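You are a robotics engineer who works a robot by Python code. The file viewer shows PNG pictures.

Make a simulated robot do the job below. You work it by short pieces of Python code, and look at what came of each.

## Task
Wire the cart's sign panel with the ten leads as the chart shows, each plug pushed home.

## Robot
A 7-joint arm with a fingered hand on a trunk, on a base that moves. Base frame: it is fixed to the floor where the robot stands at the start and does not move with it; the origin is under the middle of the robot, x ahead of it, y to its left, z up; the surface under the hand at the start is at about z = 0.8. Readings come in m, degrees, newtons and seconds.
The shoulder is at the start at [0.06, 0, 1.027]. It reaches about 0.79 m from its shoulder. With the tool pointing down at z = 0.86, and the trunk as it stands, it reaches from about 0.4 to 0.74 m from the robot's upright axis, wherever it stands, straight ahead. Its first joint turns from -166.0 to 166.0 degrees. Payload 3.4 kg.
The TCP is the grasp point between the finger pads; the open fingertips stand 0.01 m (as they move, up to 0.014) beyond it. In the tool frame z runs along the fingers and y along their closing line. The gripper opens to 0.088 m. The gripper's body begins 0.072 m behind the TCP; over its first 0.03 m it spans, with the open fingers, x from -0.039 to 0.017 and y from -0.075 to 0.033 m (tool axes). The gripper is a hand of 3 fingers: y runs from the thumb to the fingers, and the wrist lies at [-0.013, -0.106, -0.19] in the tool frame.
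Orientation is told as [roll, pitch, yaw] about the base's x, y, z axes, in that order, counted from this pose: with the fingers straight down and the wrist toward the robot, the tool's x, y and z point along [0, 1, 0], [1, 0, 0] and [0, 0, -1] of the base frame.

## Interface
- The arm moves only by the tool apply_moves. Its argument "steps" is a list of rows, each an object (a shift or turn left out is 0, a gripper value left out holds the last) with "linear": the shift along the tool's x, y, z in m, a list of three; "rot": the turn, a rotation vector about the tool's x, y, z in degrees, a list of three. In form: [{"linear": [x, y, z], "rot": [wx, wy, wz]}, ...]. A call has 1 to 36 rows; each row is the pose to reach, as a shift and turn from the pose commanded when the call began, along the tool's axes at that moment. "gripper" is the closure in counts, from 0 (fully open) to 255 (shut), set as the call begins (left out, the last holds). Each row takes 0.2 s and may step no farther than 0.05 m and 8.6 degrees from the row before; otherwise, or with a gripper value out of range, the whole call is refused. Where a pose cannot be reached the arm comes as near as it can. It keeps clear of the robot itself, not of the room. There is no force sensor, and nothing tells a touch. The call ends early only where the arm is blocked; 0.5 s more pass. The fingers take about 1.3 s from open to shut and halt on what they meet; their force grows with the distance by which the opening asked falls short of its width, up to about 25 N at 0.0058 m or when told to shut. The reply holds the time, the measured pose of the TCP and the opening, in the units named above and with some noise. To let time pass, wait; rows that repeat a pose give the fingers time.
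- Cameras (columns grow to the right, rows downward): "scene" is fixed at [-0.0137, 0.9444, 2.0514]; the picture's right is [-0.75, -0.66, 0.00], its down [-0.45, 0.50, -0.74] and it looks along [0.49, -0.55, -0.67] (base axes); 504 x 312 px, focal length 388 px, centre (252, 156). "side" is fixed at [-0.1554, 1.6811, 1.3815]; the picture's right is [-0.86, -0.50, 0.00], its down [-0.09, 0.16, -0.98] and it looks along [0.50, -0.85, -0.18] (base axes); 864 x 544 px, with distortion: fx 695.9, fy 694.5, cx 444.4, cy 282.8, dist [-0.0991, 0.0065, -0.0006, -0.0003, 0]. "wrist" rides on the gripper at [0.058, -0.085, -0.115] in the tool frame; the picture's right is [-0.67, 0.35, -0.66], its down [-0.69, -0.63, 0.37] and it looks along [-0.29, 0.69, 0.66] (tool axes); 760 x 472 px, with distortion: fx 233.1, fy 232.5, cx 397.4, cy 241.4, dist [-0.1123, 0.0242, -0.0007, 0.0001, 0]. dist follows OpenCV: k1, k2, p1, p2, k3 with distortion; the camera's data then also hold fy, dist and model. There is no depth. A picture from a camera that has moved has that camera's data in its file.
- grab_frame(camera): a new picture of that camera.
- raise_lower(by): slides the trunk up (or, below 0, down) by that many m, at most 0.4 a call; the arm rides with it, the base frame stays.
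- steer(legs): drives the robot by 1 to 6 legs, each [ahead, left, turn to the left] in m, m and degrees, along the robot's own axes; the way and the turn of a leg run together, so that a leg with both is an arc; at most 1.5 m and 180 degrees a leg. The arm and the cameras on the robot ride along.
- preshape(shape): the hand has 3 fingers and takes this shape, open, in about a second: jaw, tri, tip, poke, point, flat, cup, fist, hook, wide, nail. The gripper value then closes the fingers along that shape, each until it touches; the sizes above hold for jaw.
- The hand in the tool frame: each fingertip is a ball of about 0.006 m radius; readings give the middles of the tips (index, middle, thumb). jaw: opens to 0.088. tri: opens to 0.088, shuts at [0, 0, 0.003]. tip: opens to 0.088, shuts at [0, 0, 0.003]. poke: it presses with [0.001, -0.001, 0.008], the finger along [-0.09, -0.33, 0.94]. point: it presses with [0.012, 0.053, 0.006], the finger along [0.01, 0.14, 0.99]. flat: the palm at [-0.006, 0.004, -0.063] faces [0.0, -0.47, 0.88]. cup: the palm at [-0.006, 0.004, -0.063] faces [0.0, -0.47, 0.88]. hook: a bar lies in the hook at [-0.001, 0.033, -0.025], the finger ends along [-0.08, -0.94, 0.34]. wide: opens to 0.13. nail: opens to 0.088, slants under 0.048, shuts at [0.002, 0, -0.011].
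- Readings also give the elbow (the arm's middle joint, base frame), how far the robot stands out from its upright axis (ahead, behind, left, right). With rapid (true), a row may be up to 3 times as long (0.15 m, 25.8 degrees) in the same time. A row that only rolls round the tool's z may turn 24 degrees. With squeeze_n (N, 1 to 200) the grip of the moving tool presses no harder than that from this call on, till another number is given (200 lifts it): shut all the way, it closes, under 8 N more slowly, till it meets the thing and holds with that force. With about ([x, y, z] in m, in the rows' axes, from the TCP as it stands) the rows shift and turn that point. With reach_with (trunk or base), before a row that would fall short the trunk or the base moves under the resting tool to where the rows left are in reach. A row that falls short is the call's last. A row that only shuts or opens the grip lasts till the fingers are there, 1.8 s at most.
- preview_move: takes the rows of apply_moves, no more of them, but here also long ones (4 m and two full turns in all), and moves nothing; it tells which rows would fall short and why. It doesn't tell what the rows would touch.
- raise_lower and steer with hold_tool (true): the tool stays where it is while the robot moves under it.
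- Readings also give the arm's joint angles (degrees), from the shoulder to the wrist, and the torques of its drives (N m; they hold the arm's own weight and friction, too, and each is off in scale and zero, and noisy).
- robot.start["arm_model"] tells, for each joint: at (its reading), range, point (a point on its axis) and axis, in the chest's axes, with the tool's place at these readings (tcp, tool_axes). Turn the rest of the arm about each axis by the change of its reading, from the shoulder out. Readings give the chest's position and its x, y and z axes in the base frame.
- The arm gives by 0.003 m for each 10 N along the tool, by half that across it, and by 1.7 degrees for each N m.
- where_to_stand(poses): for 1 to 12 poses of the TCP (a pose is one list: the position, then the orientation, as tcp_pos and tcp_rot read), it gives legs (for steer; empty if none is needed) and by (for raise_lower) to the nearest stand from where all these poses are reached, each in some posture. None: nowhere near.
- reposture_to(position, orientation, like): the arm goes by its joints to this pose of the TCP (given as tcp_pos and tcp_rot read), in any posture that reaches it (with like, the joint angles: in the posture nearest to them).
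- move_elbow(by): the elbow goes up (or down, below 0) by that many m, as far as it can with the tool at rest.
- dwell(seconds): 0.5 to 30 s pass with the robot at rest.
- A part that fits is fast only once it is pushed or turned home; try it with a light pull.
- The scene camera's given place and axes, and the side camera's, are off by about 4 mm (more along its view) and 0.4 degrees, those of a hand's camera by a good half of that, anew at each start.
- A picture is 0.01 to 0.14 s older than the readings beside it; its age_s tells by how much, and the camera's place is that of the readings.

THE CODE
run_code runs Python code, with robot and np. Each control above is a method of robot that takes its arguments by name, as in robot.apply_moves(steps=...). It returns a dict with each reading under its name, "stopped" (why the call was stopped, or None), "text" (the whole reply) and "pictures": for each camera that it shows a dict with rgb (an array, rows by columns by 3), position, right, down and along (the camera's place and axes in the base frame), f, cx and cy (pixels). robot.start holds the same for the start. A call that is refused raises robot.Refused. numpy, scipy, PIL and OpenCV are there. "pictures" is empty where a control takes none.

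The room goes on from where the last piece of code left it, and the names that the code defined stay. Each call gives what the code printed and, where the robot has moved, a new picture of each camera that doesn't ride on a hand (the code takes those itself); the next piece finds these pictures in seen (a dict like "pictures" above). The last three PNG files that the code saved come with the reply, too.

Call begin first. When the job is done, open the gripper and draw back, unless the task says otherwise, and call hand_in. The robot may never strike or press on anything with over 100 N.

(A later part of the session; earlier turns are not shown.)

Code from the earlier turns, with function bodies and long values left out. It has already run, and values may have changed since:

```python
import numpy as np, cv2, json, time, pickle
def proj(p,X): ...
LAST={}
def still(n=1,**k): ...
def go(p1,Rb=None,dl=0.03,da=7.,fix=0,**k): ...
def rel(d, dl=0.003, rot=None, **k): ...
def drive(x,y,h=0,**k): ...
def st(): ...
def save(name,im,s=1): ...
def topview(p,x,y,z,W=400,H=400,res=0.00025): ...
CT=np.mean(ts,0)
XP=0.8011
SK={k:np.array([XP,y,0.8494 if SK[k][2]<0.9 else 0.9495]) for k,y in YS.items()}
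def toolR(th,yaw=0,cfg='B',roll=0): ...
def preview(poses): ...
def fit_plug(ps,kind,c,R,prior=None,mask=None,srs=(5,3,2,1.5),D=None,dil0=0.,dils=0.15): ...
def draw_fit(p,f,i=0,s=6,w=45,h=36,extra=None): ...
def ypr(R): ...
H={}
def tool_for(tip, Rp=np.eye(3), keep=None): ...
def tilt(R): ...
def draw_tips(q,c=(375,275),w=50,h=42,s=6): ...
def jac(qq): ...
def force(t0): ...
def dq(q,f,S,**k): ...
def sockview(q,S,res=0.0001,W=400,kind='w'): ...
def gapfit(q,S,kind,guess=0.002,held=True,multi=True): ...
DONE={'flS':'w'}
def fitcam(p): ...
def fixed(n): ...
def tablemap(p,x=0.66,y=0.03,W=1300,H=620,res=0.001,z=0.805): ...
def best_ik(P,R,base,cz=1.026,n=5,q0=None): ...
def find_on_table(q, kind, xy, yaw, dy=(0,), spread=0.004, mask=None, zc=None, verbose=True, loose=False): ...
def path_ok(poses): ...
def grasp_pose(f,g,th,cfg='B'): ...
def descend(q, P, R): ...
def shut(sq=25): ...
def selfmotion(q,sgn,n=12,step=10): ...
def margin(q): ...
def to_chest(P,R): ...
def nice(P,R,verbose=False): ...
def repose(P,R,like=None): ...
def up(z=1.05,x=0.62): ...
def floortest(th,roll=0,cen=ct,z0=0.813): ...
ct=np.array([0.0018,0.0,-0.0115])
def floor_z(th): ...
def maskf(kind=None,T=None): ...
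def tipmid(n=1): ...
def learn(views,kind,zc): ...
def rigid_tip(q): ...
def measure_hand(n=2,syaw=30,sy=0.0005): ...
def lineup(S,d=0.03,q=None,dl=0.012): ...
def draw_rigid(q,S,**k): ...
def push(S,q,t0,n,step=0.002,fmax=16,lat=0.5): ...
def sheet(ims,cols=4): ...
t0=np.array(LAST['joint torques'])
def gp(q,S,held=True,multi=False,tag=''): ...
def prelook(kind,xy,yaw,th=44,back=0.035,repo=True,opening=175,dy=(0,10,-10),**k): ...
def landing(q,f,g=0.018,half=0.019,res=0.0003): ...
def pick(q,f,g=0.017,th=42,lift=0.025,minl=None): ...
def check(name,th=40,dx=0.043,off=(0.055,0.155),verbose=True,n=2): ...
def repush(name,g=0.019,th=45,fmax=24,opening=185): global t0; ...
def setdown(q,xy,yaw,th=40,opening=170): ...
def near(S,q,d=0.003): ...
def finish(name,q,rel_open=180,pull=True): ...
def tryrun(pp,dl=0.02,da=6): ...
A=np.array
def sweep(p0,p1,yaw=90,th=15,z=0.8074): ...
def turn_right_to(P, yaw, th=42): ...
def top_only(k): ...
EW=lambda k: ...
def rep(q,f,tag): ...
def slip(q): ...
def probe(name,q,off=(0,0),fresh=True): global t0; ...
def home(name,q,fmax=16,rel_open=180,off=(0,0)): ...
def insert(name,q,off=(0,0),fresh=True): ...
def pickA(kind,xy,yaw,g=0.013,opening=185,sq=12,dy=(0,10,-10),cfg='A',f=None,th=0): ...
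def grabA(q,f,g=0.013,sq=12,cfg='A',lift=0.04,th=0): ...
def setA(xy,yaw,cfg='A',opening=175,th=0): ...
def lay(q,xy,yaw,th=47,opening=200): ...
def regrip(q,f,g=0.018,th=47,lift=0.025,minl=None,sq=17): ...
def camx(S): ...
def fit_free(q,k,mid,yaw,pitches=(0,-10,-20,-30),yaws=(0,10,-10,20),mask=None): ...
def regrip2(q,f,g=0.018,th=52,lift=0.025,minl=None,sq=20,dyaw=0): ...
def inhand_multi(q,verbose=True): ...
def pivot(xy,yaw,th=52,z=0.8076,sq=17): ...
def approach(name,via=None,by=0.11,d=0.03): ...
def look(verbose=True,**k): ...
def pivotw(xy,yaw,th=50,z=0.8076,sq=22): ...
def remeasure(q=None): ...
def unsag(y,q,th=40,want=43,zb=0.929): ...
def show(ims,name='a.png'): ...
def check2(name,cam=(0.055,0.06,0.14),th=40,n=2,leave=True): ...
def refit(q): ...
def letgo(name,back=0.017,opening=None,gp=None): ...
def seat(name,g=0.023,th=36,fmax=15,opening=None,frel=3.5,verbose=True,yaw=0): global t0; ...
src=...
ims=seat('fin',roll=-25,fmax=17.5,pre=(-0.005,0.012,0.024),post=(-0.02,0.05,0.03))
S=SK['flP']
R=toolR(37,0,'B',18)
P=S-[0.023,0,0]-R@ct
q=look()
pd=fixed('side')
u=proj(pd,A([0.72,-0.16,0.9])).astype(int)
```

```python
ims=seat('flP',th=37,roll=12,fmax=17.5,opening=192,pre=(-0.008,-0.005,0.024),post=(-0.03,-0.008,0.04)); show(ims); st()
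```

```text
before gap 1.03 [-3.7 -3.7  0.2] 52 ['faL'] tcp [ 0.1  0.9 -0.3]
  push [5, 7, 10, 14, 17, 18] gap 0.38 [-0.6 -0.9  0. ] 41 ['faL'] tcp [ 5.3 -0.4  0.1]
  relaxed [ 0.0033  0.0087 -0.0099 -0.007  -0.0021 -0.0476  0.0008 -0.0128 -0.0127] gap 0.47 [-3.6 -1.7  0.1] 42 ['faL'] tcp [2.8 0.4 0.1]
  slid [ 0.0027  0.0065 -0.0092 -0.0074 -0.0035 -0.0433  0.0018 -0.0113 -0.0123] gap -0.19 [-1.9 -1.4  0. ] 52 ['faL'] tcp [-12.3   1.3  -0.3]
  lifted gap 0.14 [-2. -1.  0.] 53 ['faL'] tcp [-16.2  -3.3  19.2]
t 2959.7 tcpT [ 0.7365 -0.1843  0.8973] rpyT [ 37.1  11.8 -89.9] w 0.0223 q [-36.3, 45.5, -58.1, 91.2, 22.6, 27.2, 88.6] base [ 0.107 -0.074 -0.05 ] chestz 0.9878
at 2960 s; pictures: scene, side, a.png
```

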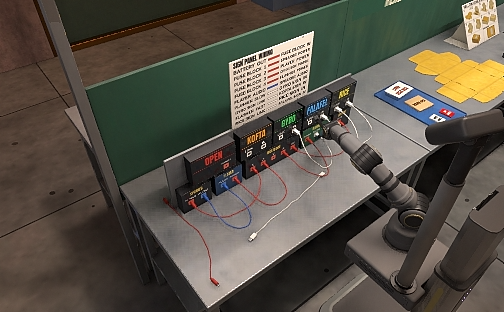

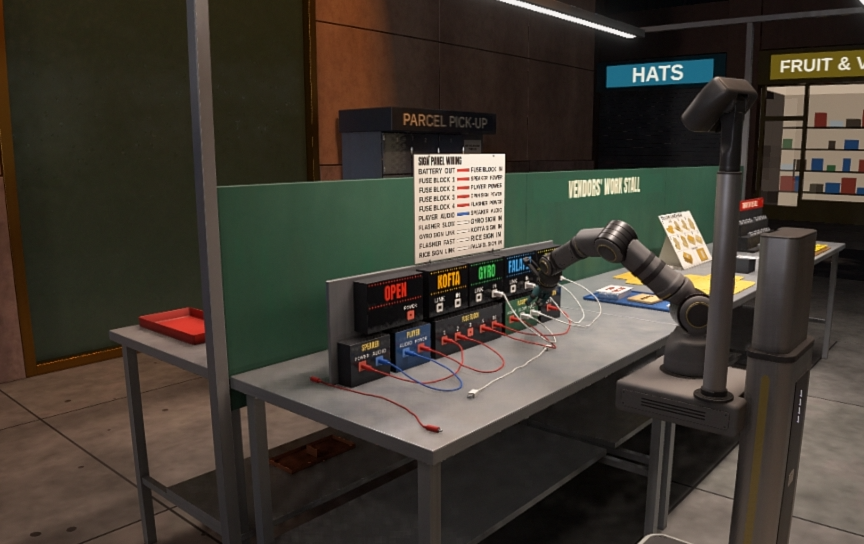

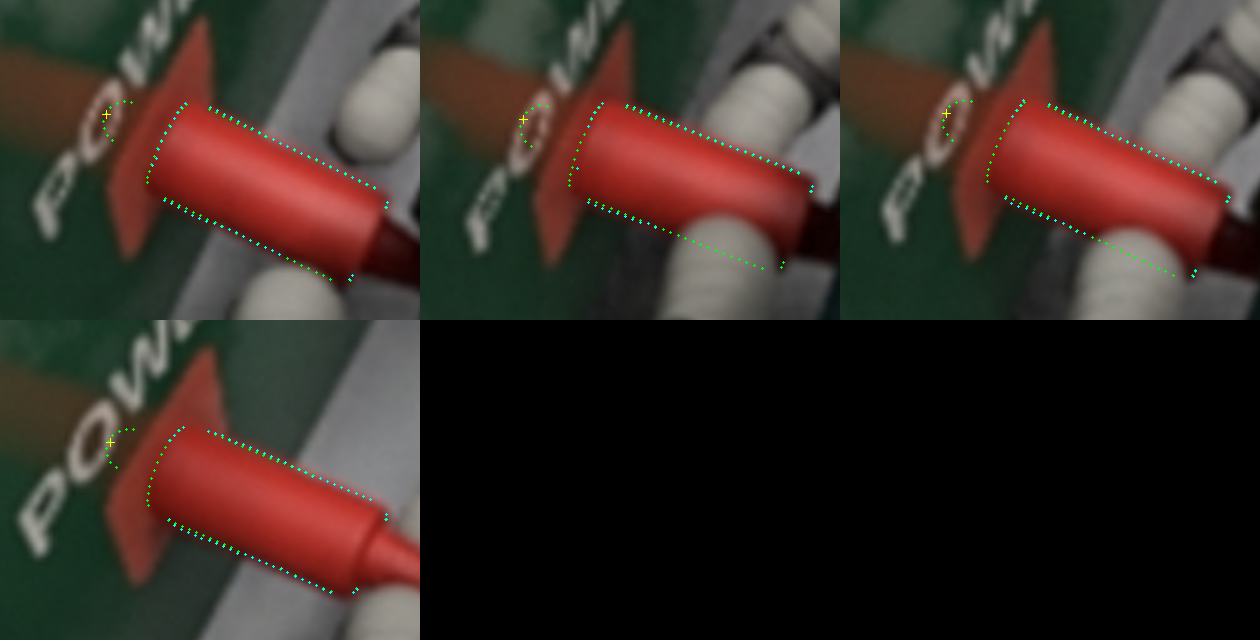

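```python
ok=tryrun([(A((0.66,-0.19,0.98)),toolR(37,0,'B',12)),(A((0.68,-0.17,1.02)),toolR(37,0))],dl=0.02)
drive(0.11,0.0)
i1=seat('gI',th=37,fmax=19,opening=168)
go((0.70,-0.12,1.03),toolR(37,0)); drive(0.11,-0.16)
i2=seat('faI',th=37,fmax=19,opening=168); show([i1[0],i1[1],i1[-1],i2[0],i2[1],i2[-1]])
```

```text
before gap 0.96 [-0.4 -3.9 -0.4] 89 ['gL'] tcp [ 0.1 -0.3  0.2]
  push [3, 9, 11, 12, 14, 14, 14, 20] gap 0.39 [ 2.2 -2.6  1.1] 72 ['gL'] tcp [ 8.8 -0.7  1.5]
  relaxed [ 0.0027  0.0116 -0.0101 -0.0069 -0.0026 -0.0477  0.0011 -0.0138 -0.0119] gap 0.39 [ 1.5 -1.3  2.1] 86 ['gL'] tcp [ 7.5 -0.5  1.9]
  slid [ 0.002   0.0097 -0.0105 -0.0067 -0.003  -0.0439  0.0014 -0.0154 -0.0119] gap 1.06 [-1.9 -0.6  0.9] 83 ['gL'] tcp [-8.5 -0.8  0.1]
  lifted gap 1.18 [-1.2 -1.   1.9] 78 ['gL'] tcp [-11.4  -1.7  20.9]
  before gap 1.16 [-0.7 -4.  -0.7] 86 ['faL'] tcp [-0.7  0.3  1. ]
  push [5, 9, 11, 11, 12, 13, 17, 18, 23] gap 0.29 [ 2.4 -2.5 -0.4] 63 ['faL'] tcp [ 9.5 -1.3  1.7]
  relaxed [ 0.0033  0.0112 -0.0096 -0.0073 -0.0024 -0.0474  0.0014 -0.0134 -0.0115] gap 0.37 [ 2.2 -2.5  1.3] 66 ['faL'] tcp [ 7.9 -0.6  1.8]
  slid [ 0.0025  0.0112 -0.0095 -0.0086 -0.0026 -0.0431  0.0001 -0.0149 -0.0112] gap 1.13 [-1.8 -0.8 -0.7] 90 ['faL'] tcp [-6.4 -0.   0.4]
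  lifted gap 0.83 [-1.  -0.6  1. ] 82 ['faL'] tcp [-9.5 -0.2 20.8]
at 3037 s; pictures: scene, side, a.png
```

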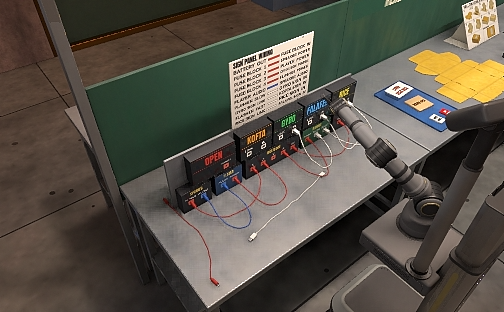

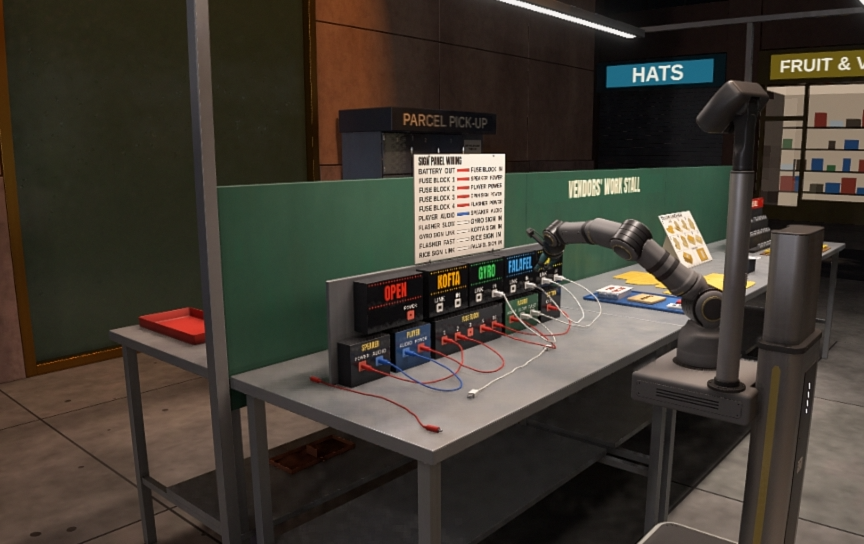

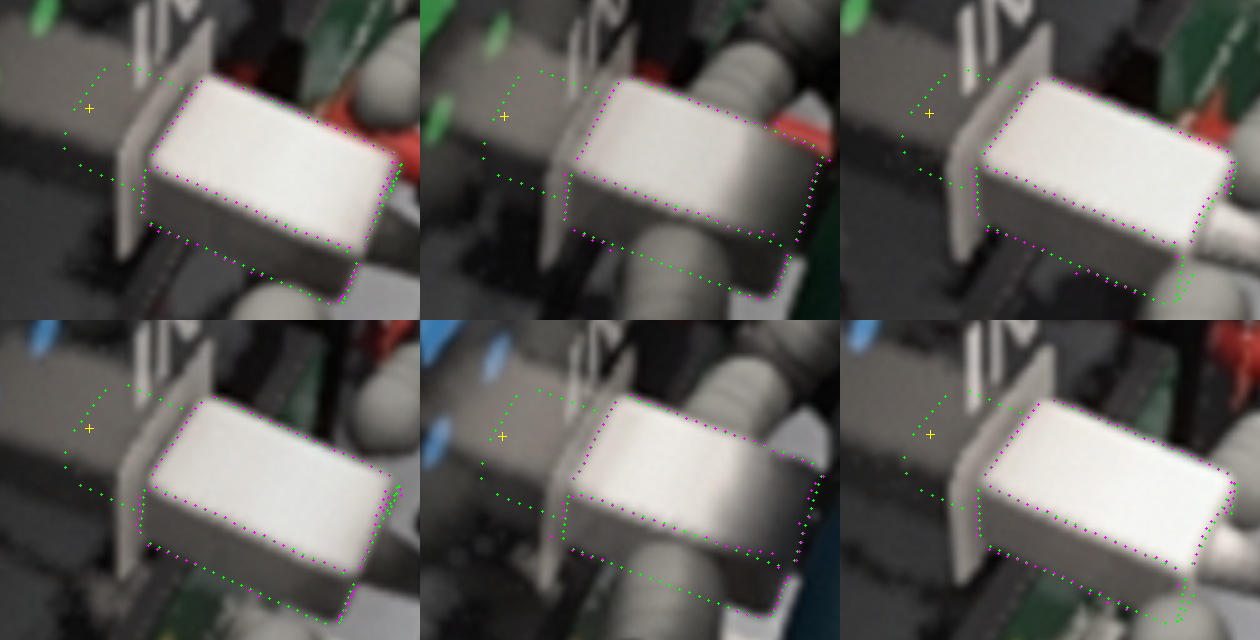

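```python
src=open('lib26.py').read().replace("        if keep: ims.append","        QS.append((name,tag[:8],q,tips().copy()))\n        if keep: ims.append"); open('lib26.py','w').write(src); QS=[]; exec(src)
def frontfit(q,S,k,T=None,keep=0.016):
    m0=maskf(k,T) if T is not None else (lambda u:False); a=proj(q,S); b=proj(q,S-[0.03,0,0]); e=(b-a)/np.linalg.norm(b-a); lim=(proj(q,S-[keep,0,0])-a)@e
    def pr(c,R):
        r=[(c[1]-S[1])/0.0003,(c[2]-S[2])/0.0003,np.degrees(R[1,0])/2,np.degrees(R[2,0])/2]
        if k=='w': r.append(np.degrees(R[2,1])/2)
        return r
    f=fit_plug(q,k,S-[0.0005,0,0],np.eye(3),prior=pr,mask=lambda u:m0(u) or (u-a)@e>lim,dils=0.1,srs=(3,2,1.5)); f['gap']=XP-f['c'][0]; return f
go((0.70,-0.29,1.03),toolR(37,0)); drive(0.11,-0.26)
i2=seat('rL',th=37,fmax=19,opening=168); out=[]
for nm,tag,q_,T in QS:
    f=frontfit(q_,SK[nm],'w',T); print(tag,'front-only gap %.2f'%(f['gap']*1000),ypr(f['R']),f['inl'],q_['nob'])
    v=q_['position']-SK[nm]; v[0]=0; v/=np.linalg.norm(v)
    im=topview(q_,XP-0.012,SK[nm][1],SK[nm][2]+0.006,260,400,0.0001); cv2.line(im,(0,79),(40,79),(0,255,255),1); cv2.line(im,(220,79),(260,79),(0,255,255),1); cv2.line(im,(0,359),(40,359),(255,255,0),1); cv2.line(im,(220,359),(260,359),(255,255,0),1); out.append(im)
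save('a.png',np.hstack(out))
```

```text
before gap 1.41 [ 0.3 -3.8 -0.3] 89 [] tcp [-1.4 -1.   1.3]
  push [3, 9, 11, 13, 13, 14, 16, 19, 22] gap 0.30 [ 1.6 -4.1  1.1] 62 [] tcp [ 9.7 -1.   0.9]
  relaxed [ 0.0032  0.0109 -0.0094 -0.0083 -0.0028 -0.0476 -0.0006 -0.0145 -0.0113] gap 1.19 [ 1.5 -3.3  0.8] 65 [] tcp [ 7.1 -0.4  0.9]
  slid [ 0.002   0.0095 -0.0099 -0.0088 -0.0039 -0.0438  0.0002 -0.0153 -0.0111] gap 0.99 [-1.4 -0.8 -0.4] 89 [] tcp [-8.3 -0.2 -0.7]
  lifted gap 1.11 [-1.4 -0.9  0.6] 75 [] tcp [-10.9  -0.2  20.2]
before front-only gap 1.71 [-0.3 -2.5 -1.1] 43 []
push [3, front-only gap 0.50 [ 0.6 -2.7  0.3] 38 []
relaxed  front-only gap 1.38 [-0.1 -2.4 -0.2] 45 []
slid [ 0 front-only gap 1.01 [-1.  -2.  -0.5] 52 []
lifted front-only gap 1.12 [-1.1 -2.2  0.3] 50 []
at 3076 s; pictures: scene, side, a.png
```

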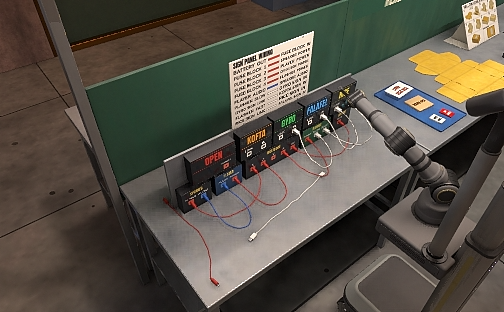

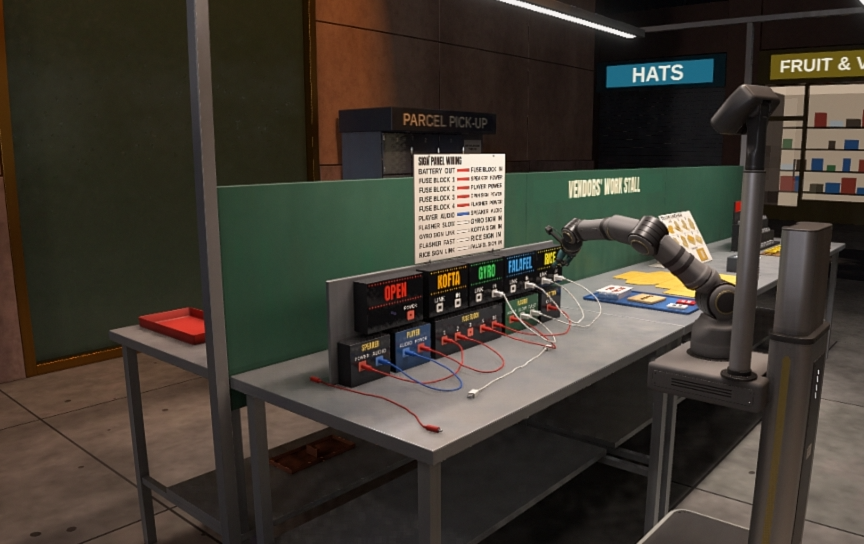

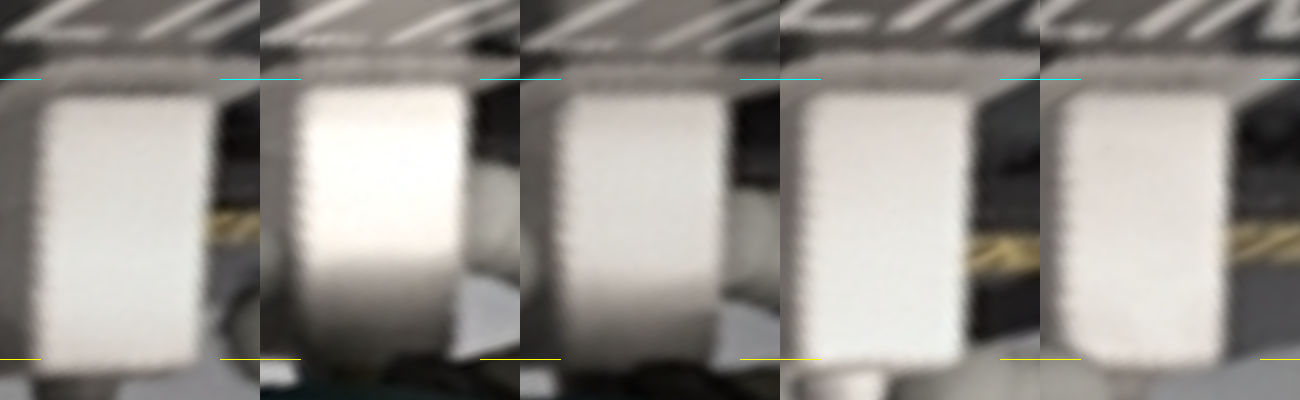

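```python
def tops(QS):
    out=[]
    for nm,tag,q_,T in QS:
        S=SK[nm]; im=topview(q_,XP-0.012,S[1],S[2]+0.006,260,400,0.0001); c=q_['position']; par=0.0062*(XP-c[0])/(c[2]-S[2]-0.0122)
        pr=im[:,90:170].mean((1,2)).astype(float); pr=cv2.GaussianBlur(pr.reshape(-1,1),(0,0),2).ravel(); d=np.gradient(pr)
        y0=int(79.5-par*1e4); a=y0-9+int(np.argmax(d[y0-9:y0+10])); b=a+18+int(np.argmax(d[a+18:a+70])); gt=(b-a)*0.1-par*1000
        cv2.putText(im,'%s %.2f'%(tag[:6],gt),(3,390),0,0.6,(0,255,0),1); cv2.line(im,(0,a),(40,a),(0,255,255),1); cv2.line(im,(0,b),(40,b),(255,255,0),1); out.append(im); print(nm,tag,'top-edge gap %.2f'%gt)
    return np.hstack(out)
_=tops(QS); QS=[]
go((0.70,-0.39,1.03),toolR(37,0)); drive(0.11,-0.34)
i2=seat('rI',th=37,fmax=19,opening=168,verbose=False); save('a.png',tops(QS))
```

```text
rL before top-edge gap 1.50
rL push [3, top-edge gap 1.15
rL relaxed  top-edge gap 1.04
rL slid [ 0 top-edge gap 1.19
rL lifted top-edge gap 1.16
rI before top-edge gap 1.62
rI push [3, top-edge gap 0.71
rI relaxed  top-edge gap 0.71
rI slid [ 0 top-edge gap 1.19
rI lifted top-edge gap 1.25
at 3115 s; pictures: scene, side, a.png
```

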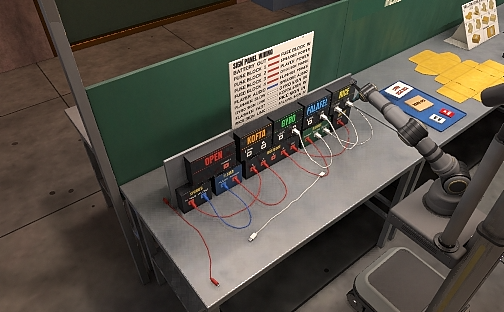

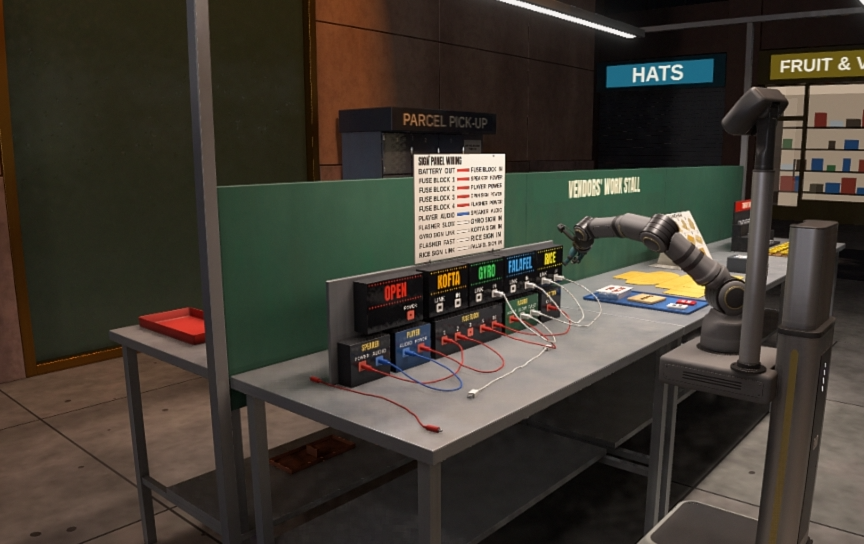

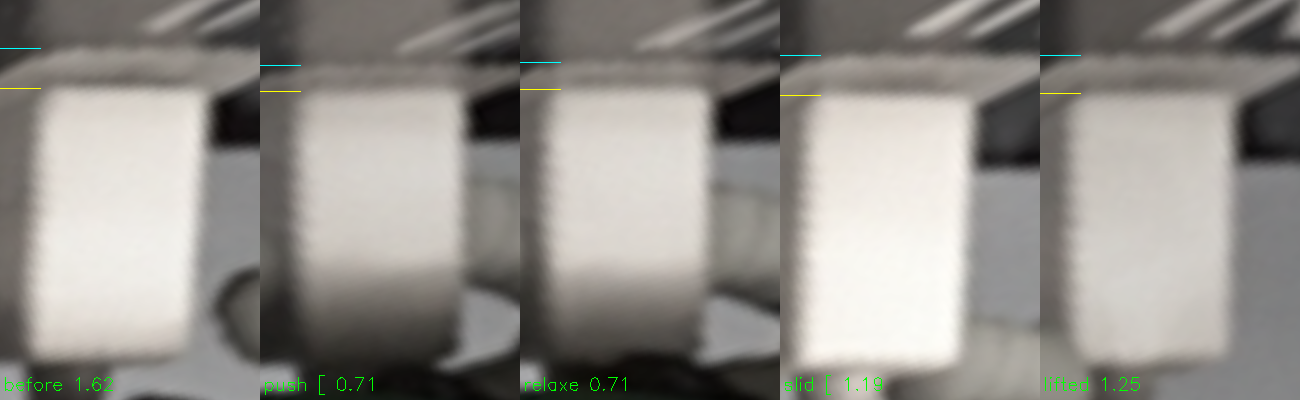

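```python
def finish(name,q,rel_open=None,pull=False):
    S=SK[name]; k=H['kind']; log=[]
    for i in range(4):
        F=force(t0); log.append(round(F[0]))
        if F[0]>17.5 or i==3: break
        rel([0.0015,0,0],0.001); still(1)
    for i in range(12):
        rel([-0.0014,0,0],0.001); still(1); F=force(t0)
        if F[0]<3.5: break
    letgo(name,back=0.019,opening=168 if k=='w' else 188); q=look(False); f=gapfit(q,S,k,0.0005); print(' last push',log,'released: gap %.2f'%(f['gap']*1000),ypr(f['R']),f['n'],f['inl'],q['nob'])
    DONE[name]=k; rel([-0.02,0,0.04],0.012)
    return q,draw_fit(q,f,s=5,w=42,h=32)
up(1.10,0.60); drive(0.10,0.42); repose(A((0.66,0.32,1.0)),toolR(36,0),[-50,45,-70,100,20,30,100])
i1=seat('plA',th=36,fmax=17.5); c1=check('plA')[:320]
go((0.70,0.40,0.95),toolR(36,0)); drive(0.11,0.55)
i2=seat('spkP',th=36,fmax=17.5); c2=check('spkP')[:320]; show([i1[0],i1[-1],c1,i2[0],i2[-1],c2]); st()
```

```text
before gap 0.19 [-2.5 -2.1  0.1] 47 ['open'] tcp [-0.   0.   0.5]
  push [5, 8, 12, 16, 17, 16, 17, 17, 20] gap 0.03 [ 0.6  0.6 -0. ] 30 [] tcp [10.6 -1.1  0.3]
  relaxed [ 0.0032  0.0092 -0.0096 -0.0074 -0.0029 -0.0473  0.0003 -0.0133 -0.0113] gap 1.11 [-1.8 -1.   0. ] 32 [] tcp [6.9 0.3 1.2]
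  slid [ 0.003   0.0082 -0.0104 -0.0068 -0.0028 -0.0439  0.0005 -0.0112 -0.0125] gap 0.14 [-2.4 -0.4  0. ] 51 ['open'] tcp [-8.   0.6  0.3]
  lifted gap -0.23 [-0.2 -0.9  0. ] 51 ['open'] tcp [-10.5   0.2  19.5]
plA gap [-0.27, -0.31] [-0.2 -0.1  0. ] 56 56 ['open', 'kL']
  before gap 1.70 [-3.4 -3.6  0.1] 45 [] tcp [1.7 1.4 0.5]
  push [3, 7, 9, 13, 14, 16, 18] gap 1.17 [ 0.1  0.3 -0. ] 22 [] tcp [ 9.  -1.7  1.8]
  relaxed [ 0.0029  0.0084 -0.0105 -0.0077 -0.0017 -0.0473 -0.0003 -0.0127 -0.0119] gap -0.57 [-2.4 -1.6  0. ] 29 [] tcp [6.2 0.4 2.7]
  slid [ 0.0014  0.009  -0.0086 -0.0078 -0.0033 -0.0436  0.0013 -0.0134 -0.0111] gap 1.54 [-4.3 -1.8  0.1] 44 [] tcp [-7.2  1.4  2.1]
  lifted gap 2.16 [-2.7 -1.9  0.1] 44 [] tcp [-11.7   3.3  20.5]
spkP gap [-3.24, -3.32] [-3.2  0.8 -0. ] 59 18 []
t 3205.6 tcpT [0.7569 0.4121 0.884 ] rpyT [ 39.8   0.  -89.9] w 0.0234 q [-38.5, 57.0, -62.8, 88.3, 18.7, 20.7, 96.2] base [ 0.104  0.546 -0.55 ] chestz 0.99
at 3206 s; pictures: scene, side, a.png
```

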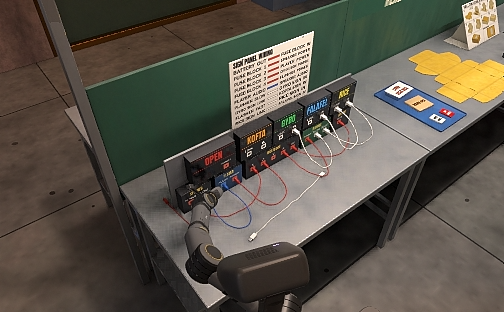

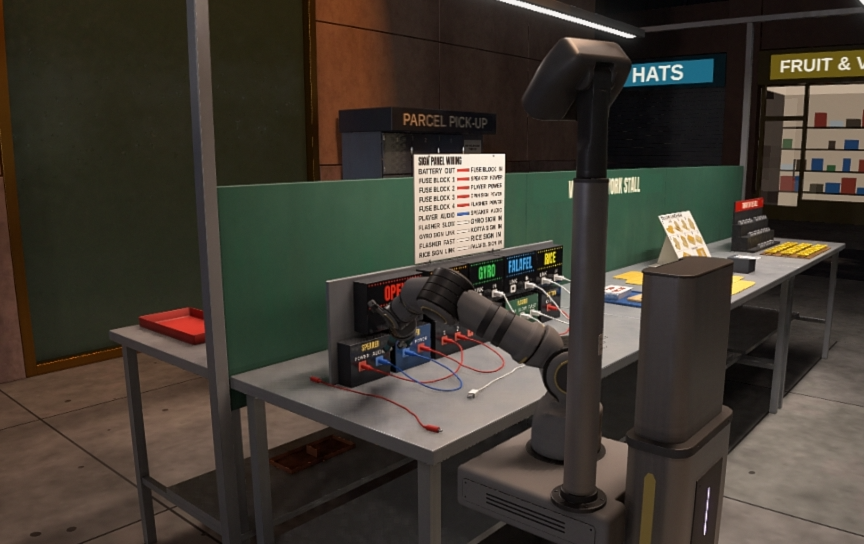

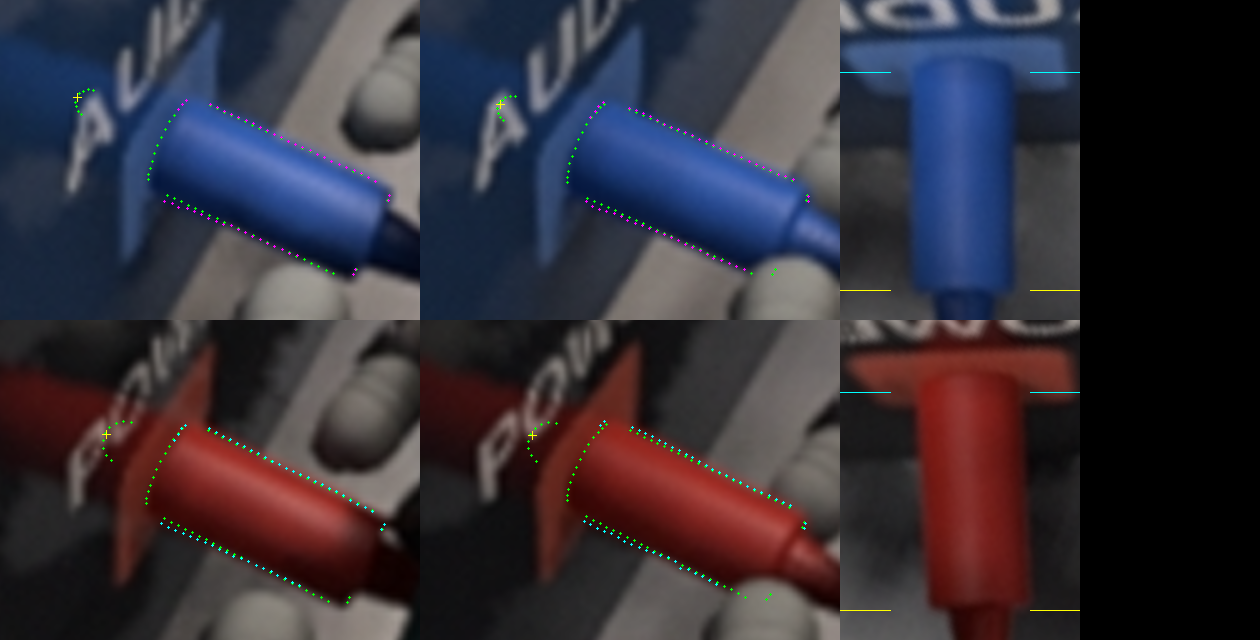

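```python
up(1.08,0.58); drive(-0.05,0.15); ps=fixed('scene'); save('b.png',tablemap(ps,0.66,0.25,900,600,0.001)); st()
```

```text
t 3211.8 tcpT [0.422  0.0137 1.0805] rpyT [ 40.    0.3 -89.6] w 0.0234 q [-97.0, 34.1, -123.6, 116.2, 8.0, 35.5, 80.1] base [-0.049  0.144 -0.05 ] chestz 0.9886
at 3212 s; pictures: scene, side, b.png
```

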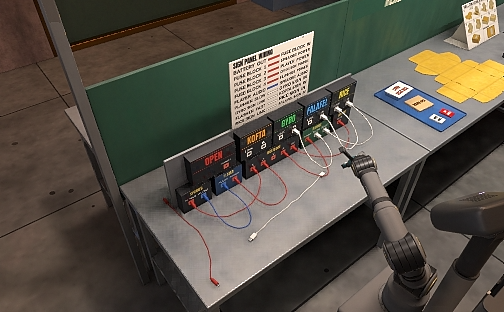

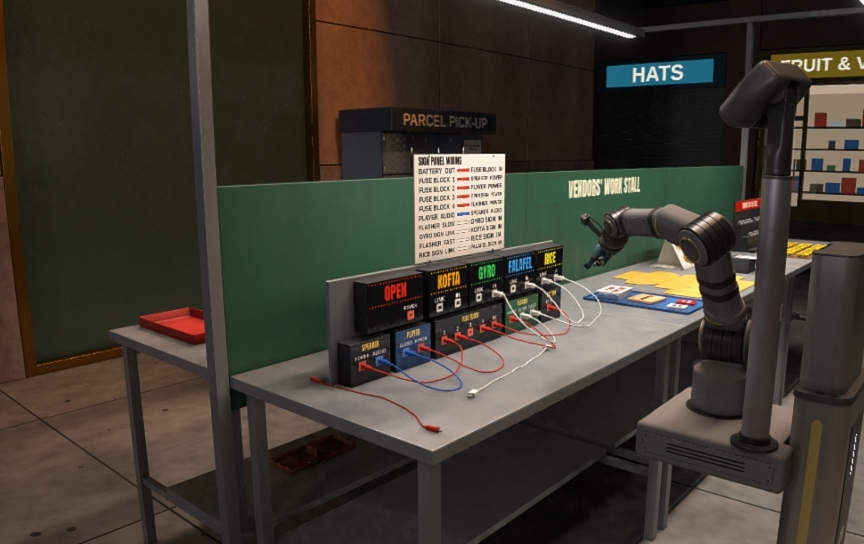

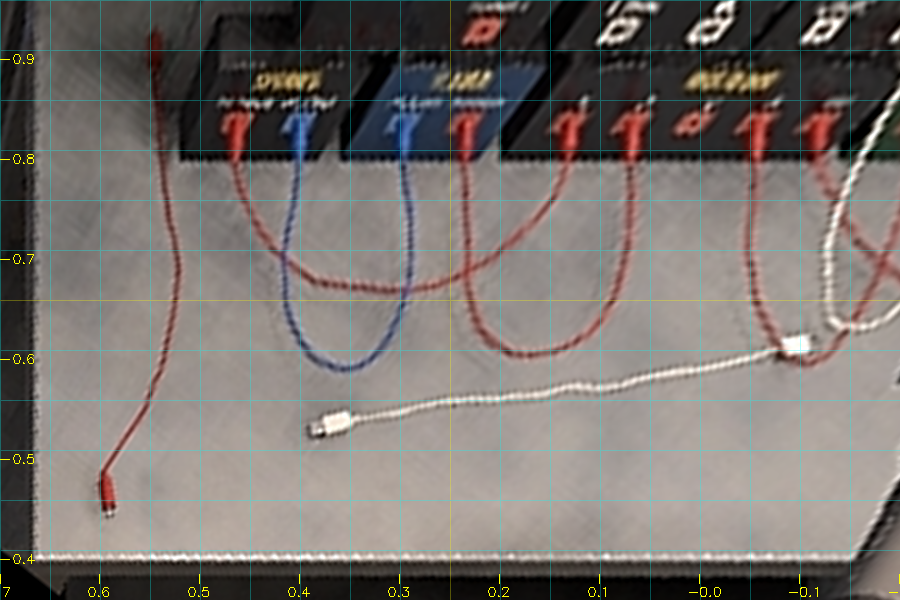

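```python
drive(-0.06,0.58); repose(A((0.47,0.59,1.0)),toolR(0,-172,'A'),[-50,35,-60,100,10,45,90]); st()
q,f=pickA('r',(0.465,0.592),-172); save('a.png',landing(q,f,0.013,0.016))
if f['inl']>45:
    q,im=grabA(q,f,g=0.015,lift=0.04); save('b.png',im)
    print(preview([(A((0.44,0.58,1.05)),toolR(0,-172,'A')),(A((0.42,0.57,1.2)),toolR(0,-130,'A'))])[:400])
```

```text
t 3216.6 tcpT [0.471  0.5906 0.9995] rpyT [ -0.1  -0.1 -81.8] w 0.0234 q [-52.4, 38.4, -61.5, 74.0, -3.5, 78.9, 81.5] base [-0.057  0.582  0.35 ] chestz 0.9884
 on table: mid [0.4623 0.5917 0.8055] ypr [-170.1    0.4   -0. ] n 68 66 rms 0.16
 at grasp, off by [0.1 0.2 2. ] 0
 width 0.0072
every row is in reach
fingertips at the last pose, as now bent (base frame): [[0.522, 0.482, 1.21], [0.507, 0.482, 1.248], [0.508, 0.497, 1.211]]
at 3232 s; pictures: scene, side, a.png, b.png
```

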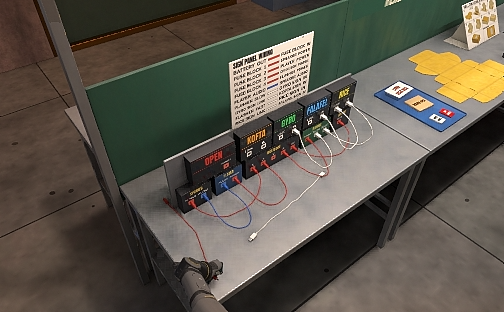

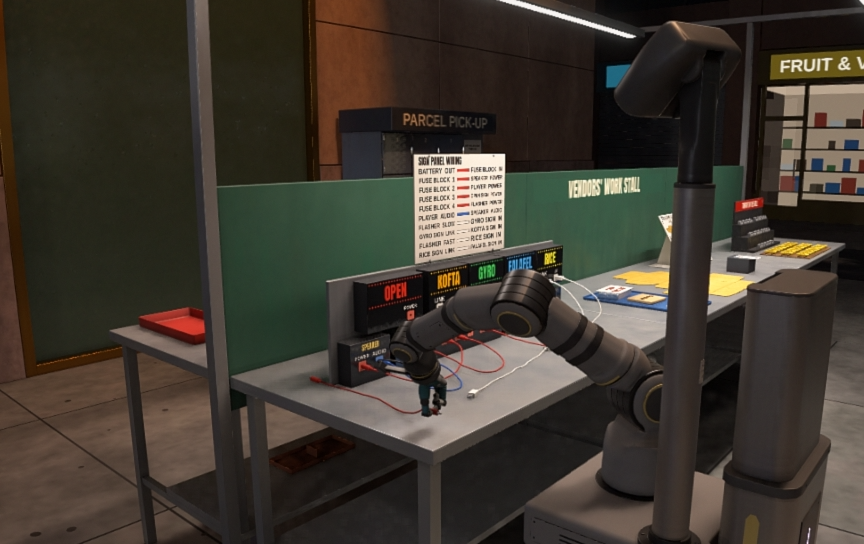

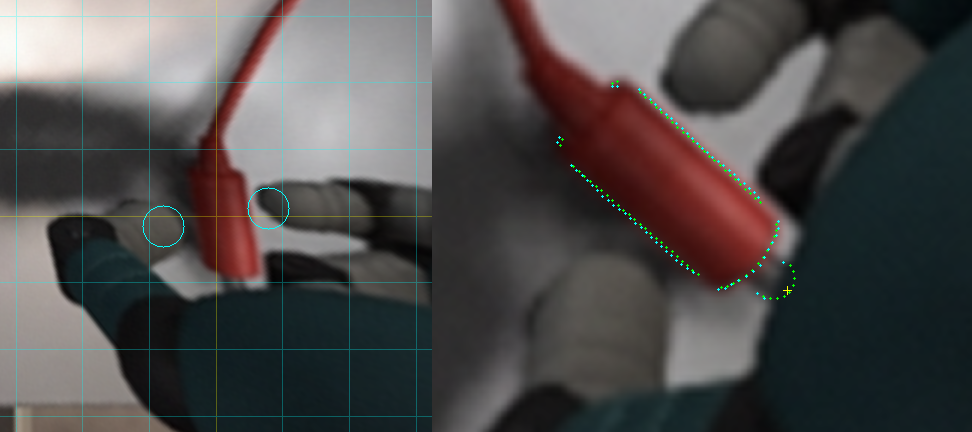

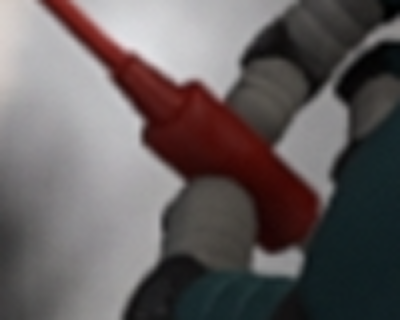

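```python
ok=tryrun([(A((0.43,0.58,1.0)),toolR(0,-172,'A')),(A((0.41,0.565,1.14)),toolR(0,-160,'A'))],dl=0.012); st(); print(LAST['gripper_width'])
ps=fixed('scene'); save('a.png',tablemap(ps,0.66,0.4,600,600,0.001))
pd=fixed('side'); u=proj(pd,A([0.6,0.55,0.95])).astype(int); save('b.png',pd['rgb'][u[1]-130:u[1]+110,u[0]-130:u[0]+130],3)
```

```text
t 3238.2 tcpT [0.4105 0.5645 1.1392] rpyT [  0.3   0.1 -70.2] w 0.0072 q [-67.8, 17.3, -72.7, 72.4, -17.2, 87.4, 67.0] base [-0.057  0.582  0.35 ] chestz 0.9884
0.0072
at 3238 s; pictures: scene, side, a.png, b.png
```

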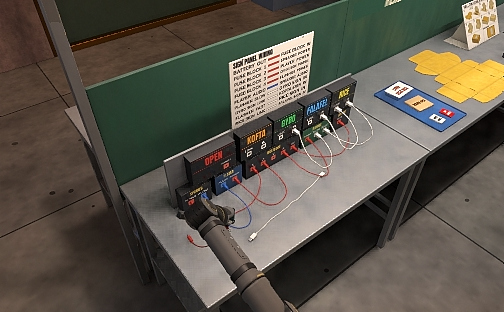

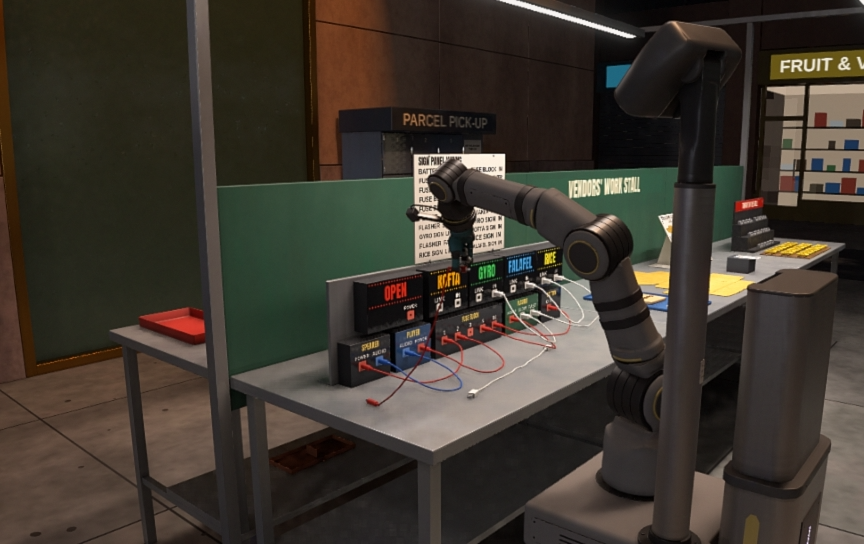

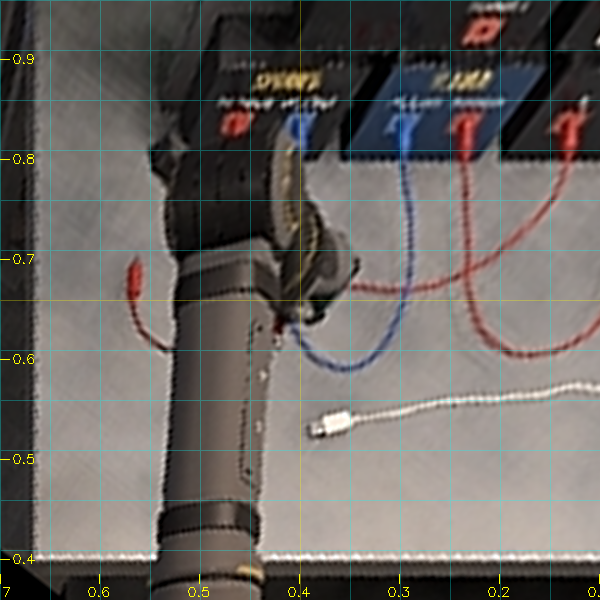

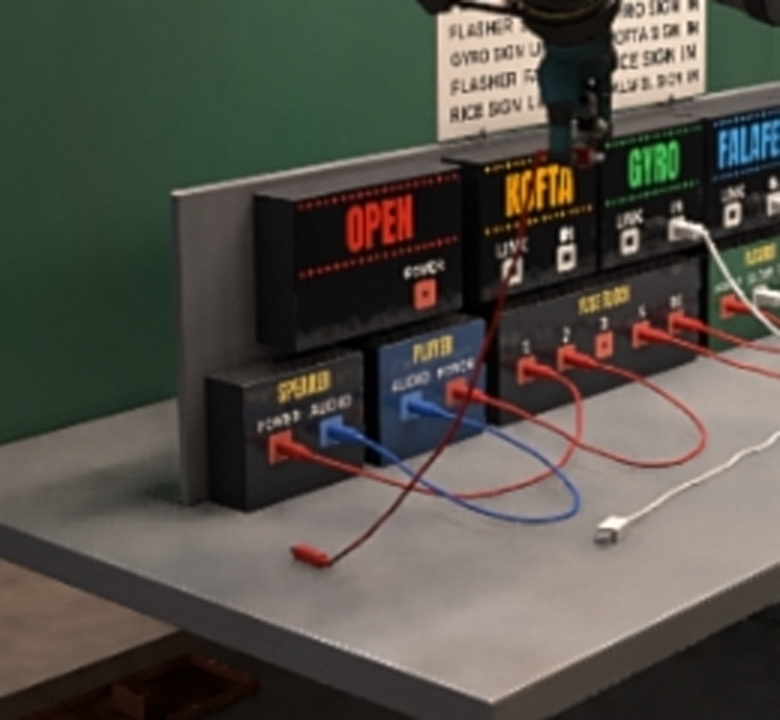

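```python
ok=tryrun([(A((0.39,0.56,1.2)),toolR(0,-130,'A'))],dl=0.01)
ps=fixed('scene'); im1=tablemap(ps,0.62,0.3,800,480,0.001)
ok=ok and tryrun([(A((0.40,0.40,1.15)),toolR(0,-100,'A'))],dl=0.012); drive(-0.05,0.42,hold_tool=True)
ok=ok and tryrun([(A((0.42,0.25,1.04)),toolR(0,-85,'A')),(A((0.45,0.15,0.93)),toolR(0,-75,'A'))],dl=0.012); drive(-0.05,0.28,hold_tool=True)
ok=ok and tryrun([(A((0.475,0.09,0.84)),toolR(0,-65,'A'))],dl=0.012); st()
ps=fixed('scene'); save('a.png',np.vstack([im1,tablemap(ps,0.62,0.3,800,480,0.001)]))
```

```text
t 3260.5 tcpT [0.4746 0.0902 0.8385] rpyT [ 0.2 -0.1 25. ] w 0.0065 q [-96.5, -71.3, -99.1, 91.4, -54.6, 46.8, -27.7] base [-0.047  0.281  0.05 ] chestz 0.9892
at 3261 s; pictures: scene, side, a.png
```

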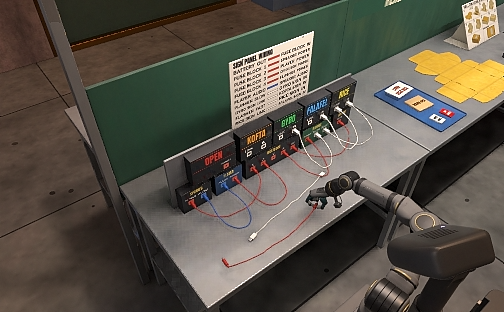

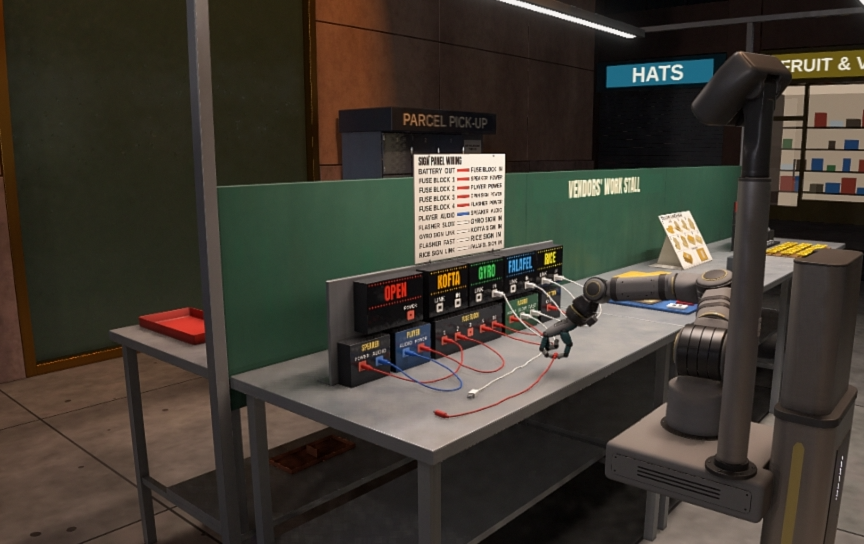

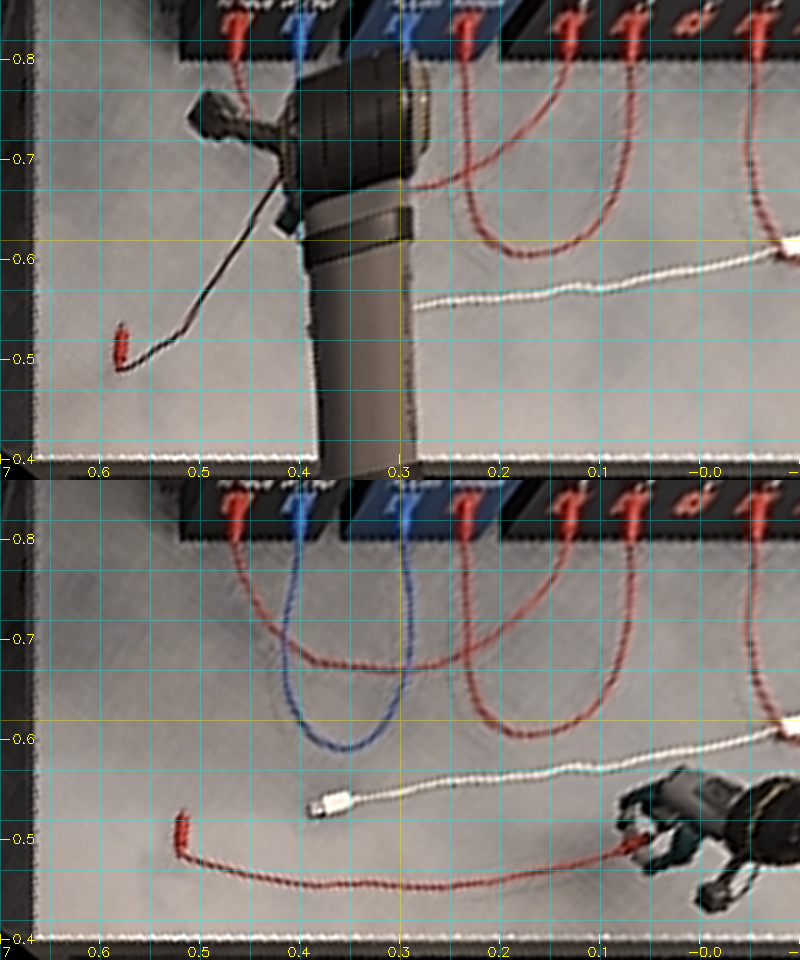

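```python
setA((0.48,0.08),-58); up(1.0,0.6); drive(-0.08,0.55); ps=fixed('scene'); save('b.png',tablemap(ps,0.58,0.3,800,400,0.001))
q,f=prelook('r',(0.507,0.518),-2,th=42,opening=188); save('a.png',landing(q,f,0.02,0.015))
```

```text
loc ['open'] rms 0.00 dP [1.4 1.2 0.8] dR [-0.03 -0.03  0.09]
t 3278.4 tcpT [0.5084 0.5391 0.8276] rpyT [ 41.9   0.2 -92. ] w 0.0235 q [-66.4, 68.3, -69.7, 103.6, 22.3, 22.5, 116.7] base [-0.082  0.547  0.25 ] chestz 0.9882
 on table: mid [0.5074 0.5144 0.8053] ypr [-5.2 -0.7  0.1] n 68 67 rms 0.14
at 3278 s; pictures: scene, side, b.png, a.png
```

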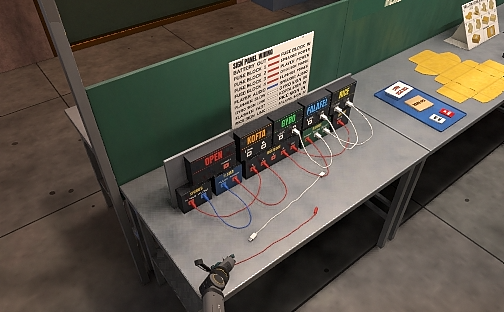

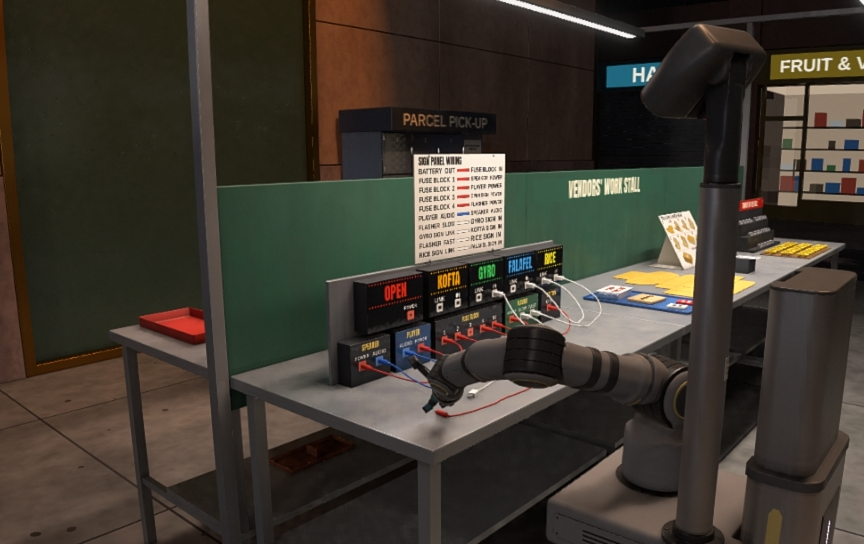

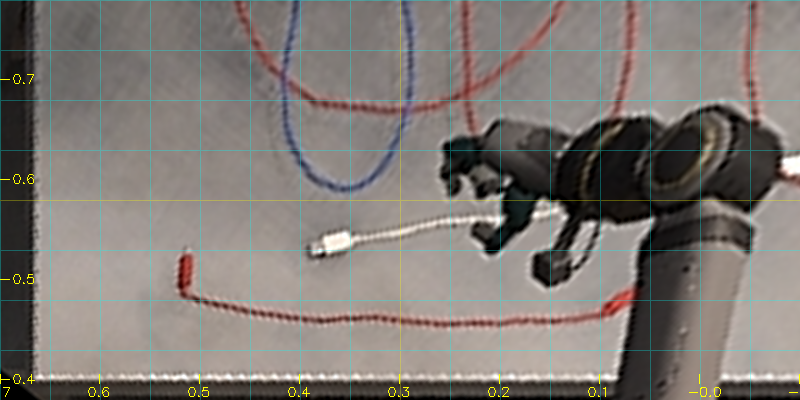

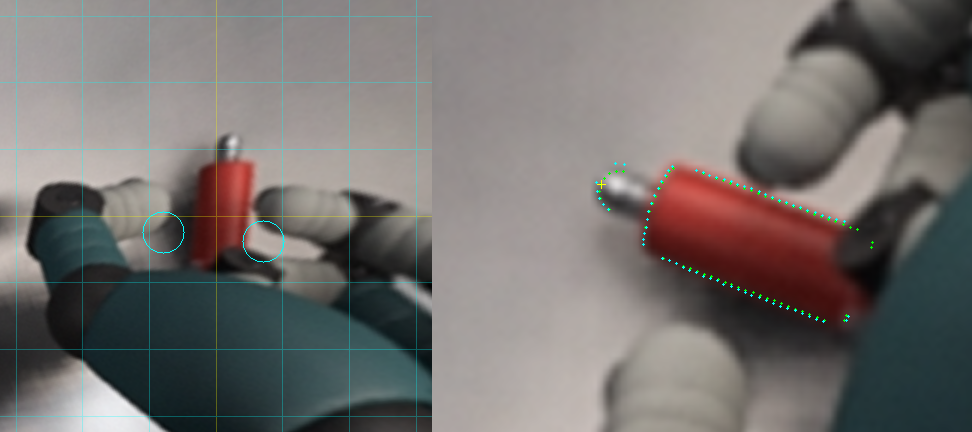

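```python
S=SK['open']
q,f,ims=pick(q,f,g=0.020,th=42); print('tilt',tilt(tool_for(S)[1]))
if f['inl']>40 and LAST['gripper_width']>0.003:
    ok=tryrun([(A((0.51,0.46,0.95)),toolR(42,0)),(A((0.55,0.38,0.99)),toolR(42,0))],dl=0.015); drive(0.05,0.42,hold_tool=True)
    ok=ok and tryrun([(A((0.68,0.30,0.96)),toolR(42,0))],dl=0.015); drive(0.11,0.41,hold_tool=True); st()
    q,f=remeasure(); q,f=lineup(S,0.085,q); ims+=[draw_fit(f['p'],f,s=5,w=42,h=32)]
    q,f=lineup(S,0.07,q); ims+=[draw_fit(f['p'],f,s=5,w=42,h=32),sockview(q,S,W=320,kind='r')]; print(q['nob'],camx(S))
show(ims); save('b.png',q['rgb'],1.3)
```

```text
at grasp, off by [-0.5  0.1  0. ] 0
 on table: mid [0.5073 0.5121 0.8056] ypr [-17.7  -0.1  -0.3] n 68 64 rms 0.21
 plug tip [0.5299 0.5163 0.8418] ypr [ -2.3 -17.7  -2.6] grip [  2.8  -2.1 -12.8] n 57 57 rms 0.14 dil -0.06
 width 0.0059 tips [  3.    7.3 -10.6   1.2 -13.1 -12.3] pinch in plug frame [-20.    0.9  -1.5]
tilt 24.39083865766157
t 3303.3 tcpT [0.6808 0.2997 0.9581] rpyT [ 41.8   0.1 -90.3] w 0.0056 q [-62.7, 43.7, -81.7, 109.4, 15.0, 20.9, 94.1] base [ 0.11   0.414 -0.25 ] chestz 0.9876
  t 3304 rpy [ 21.2   0.  -91.6] cam 0.005 56 56 rms 0.12
 plug tip [0.7163 0.2989 0.9485] ypr [-1.1  1.7 -2.5] grip [  4.2  -2.4 -12.7] n 57 53 rms 0.19 dil -0.11
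 tilt 22.7 rpy [ 22.7   0.  -90.5] tips [ 0.0041  0.0067 -0.0102  0.0031 -0.0135 -0.0118]
 plug tip [0.7325 0.2994 0.9497] ypr [ 0.   0.1 -2.4] grip [  4.4  -2.7 -13.3] n 57 55 rms 0.18 dil -0.14
 tilt 23.1 rpy [ 23.1   0.  -90.7] tips [ 0.0041  0.0067 -0.0102  0.0031 -0.0135 -0.0118]
['open', 'kL', 'kI'] 0.010149217742657646
at 3309 s; pictures: scene, side, a.png, b.png
```

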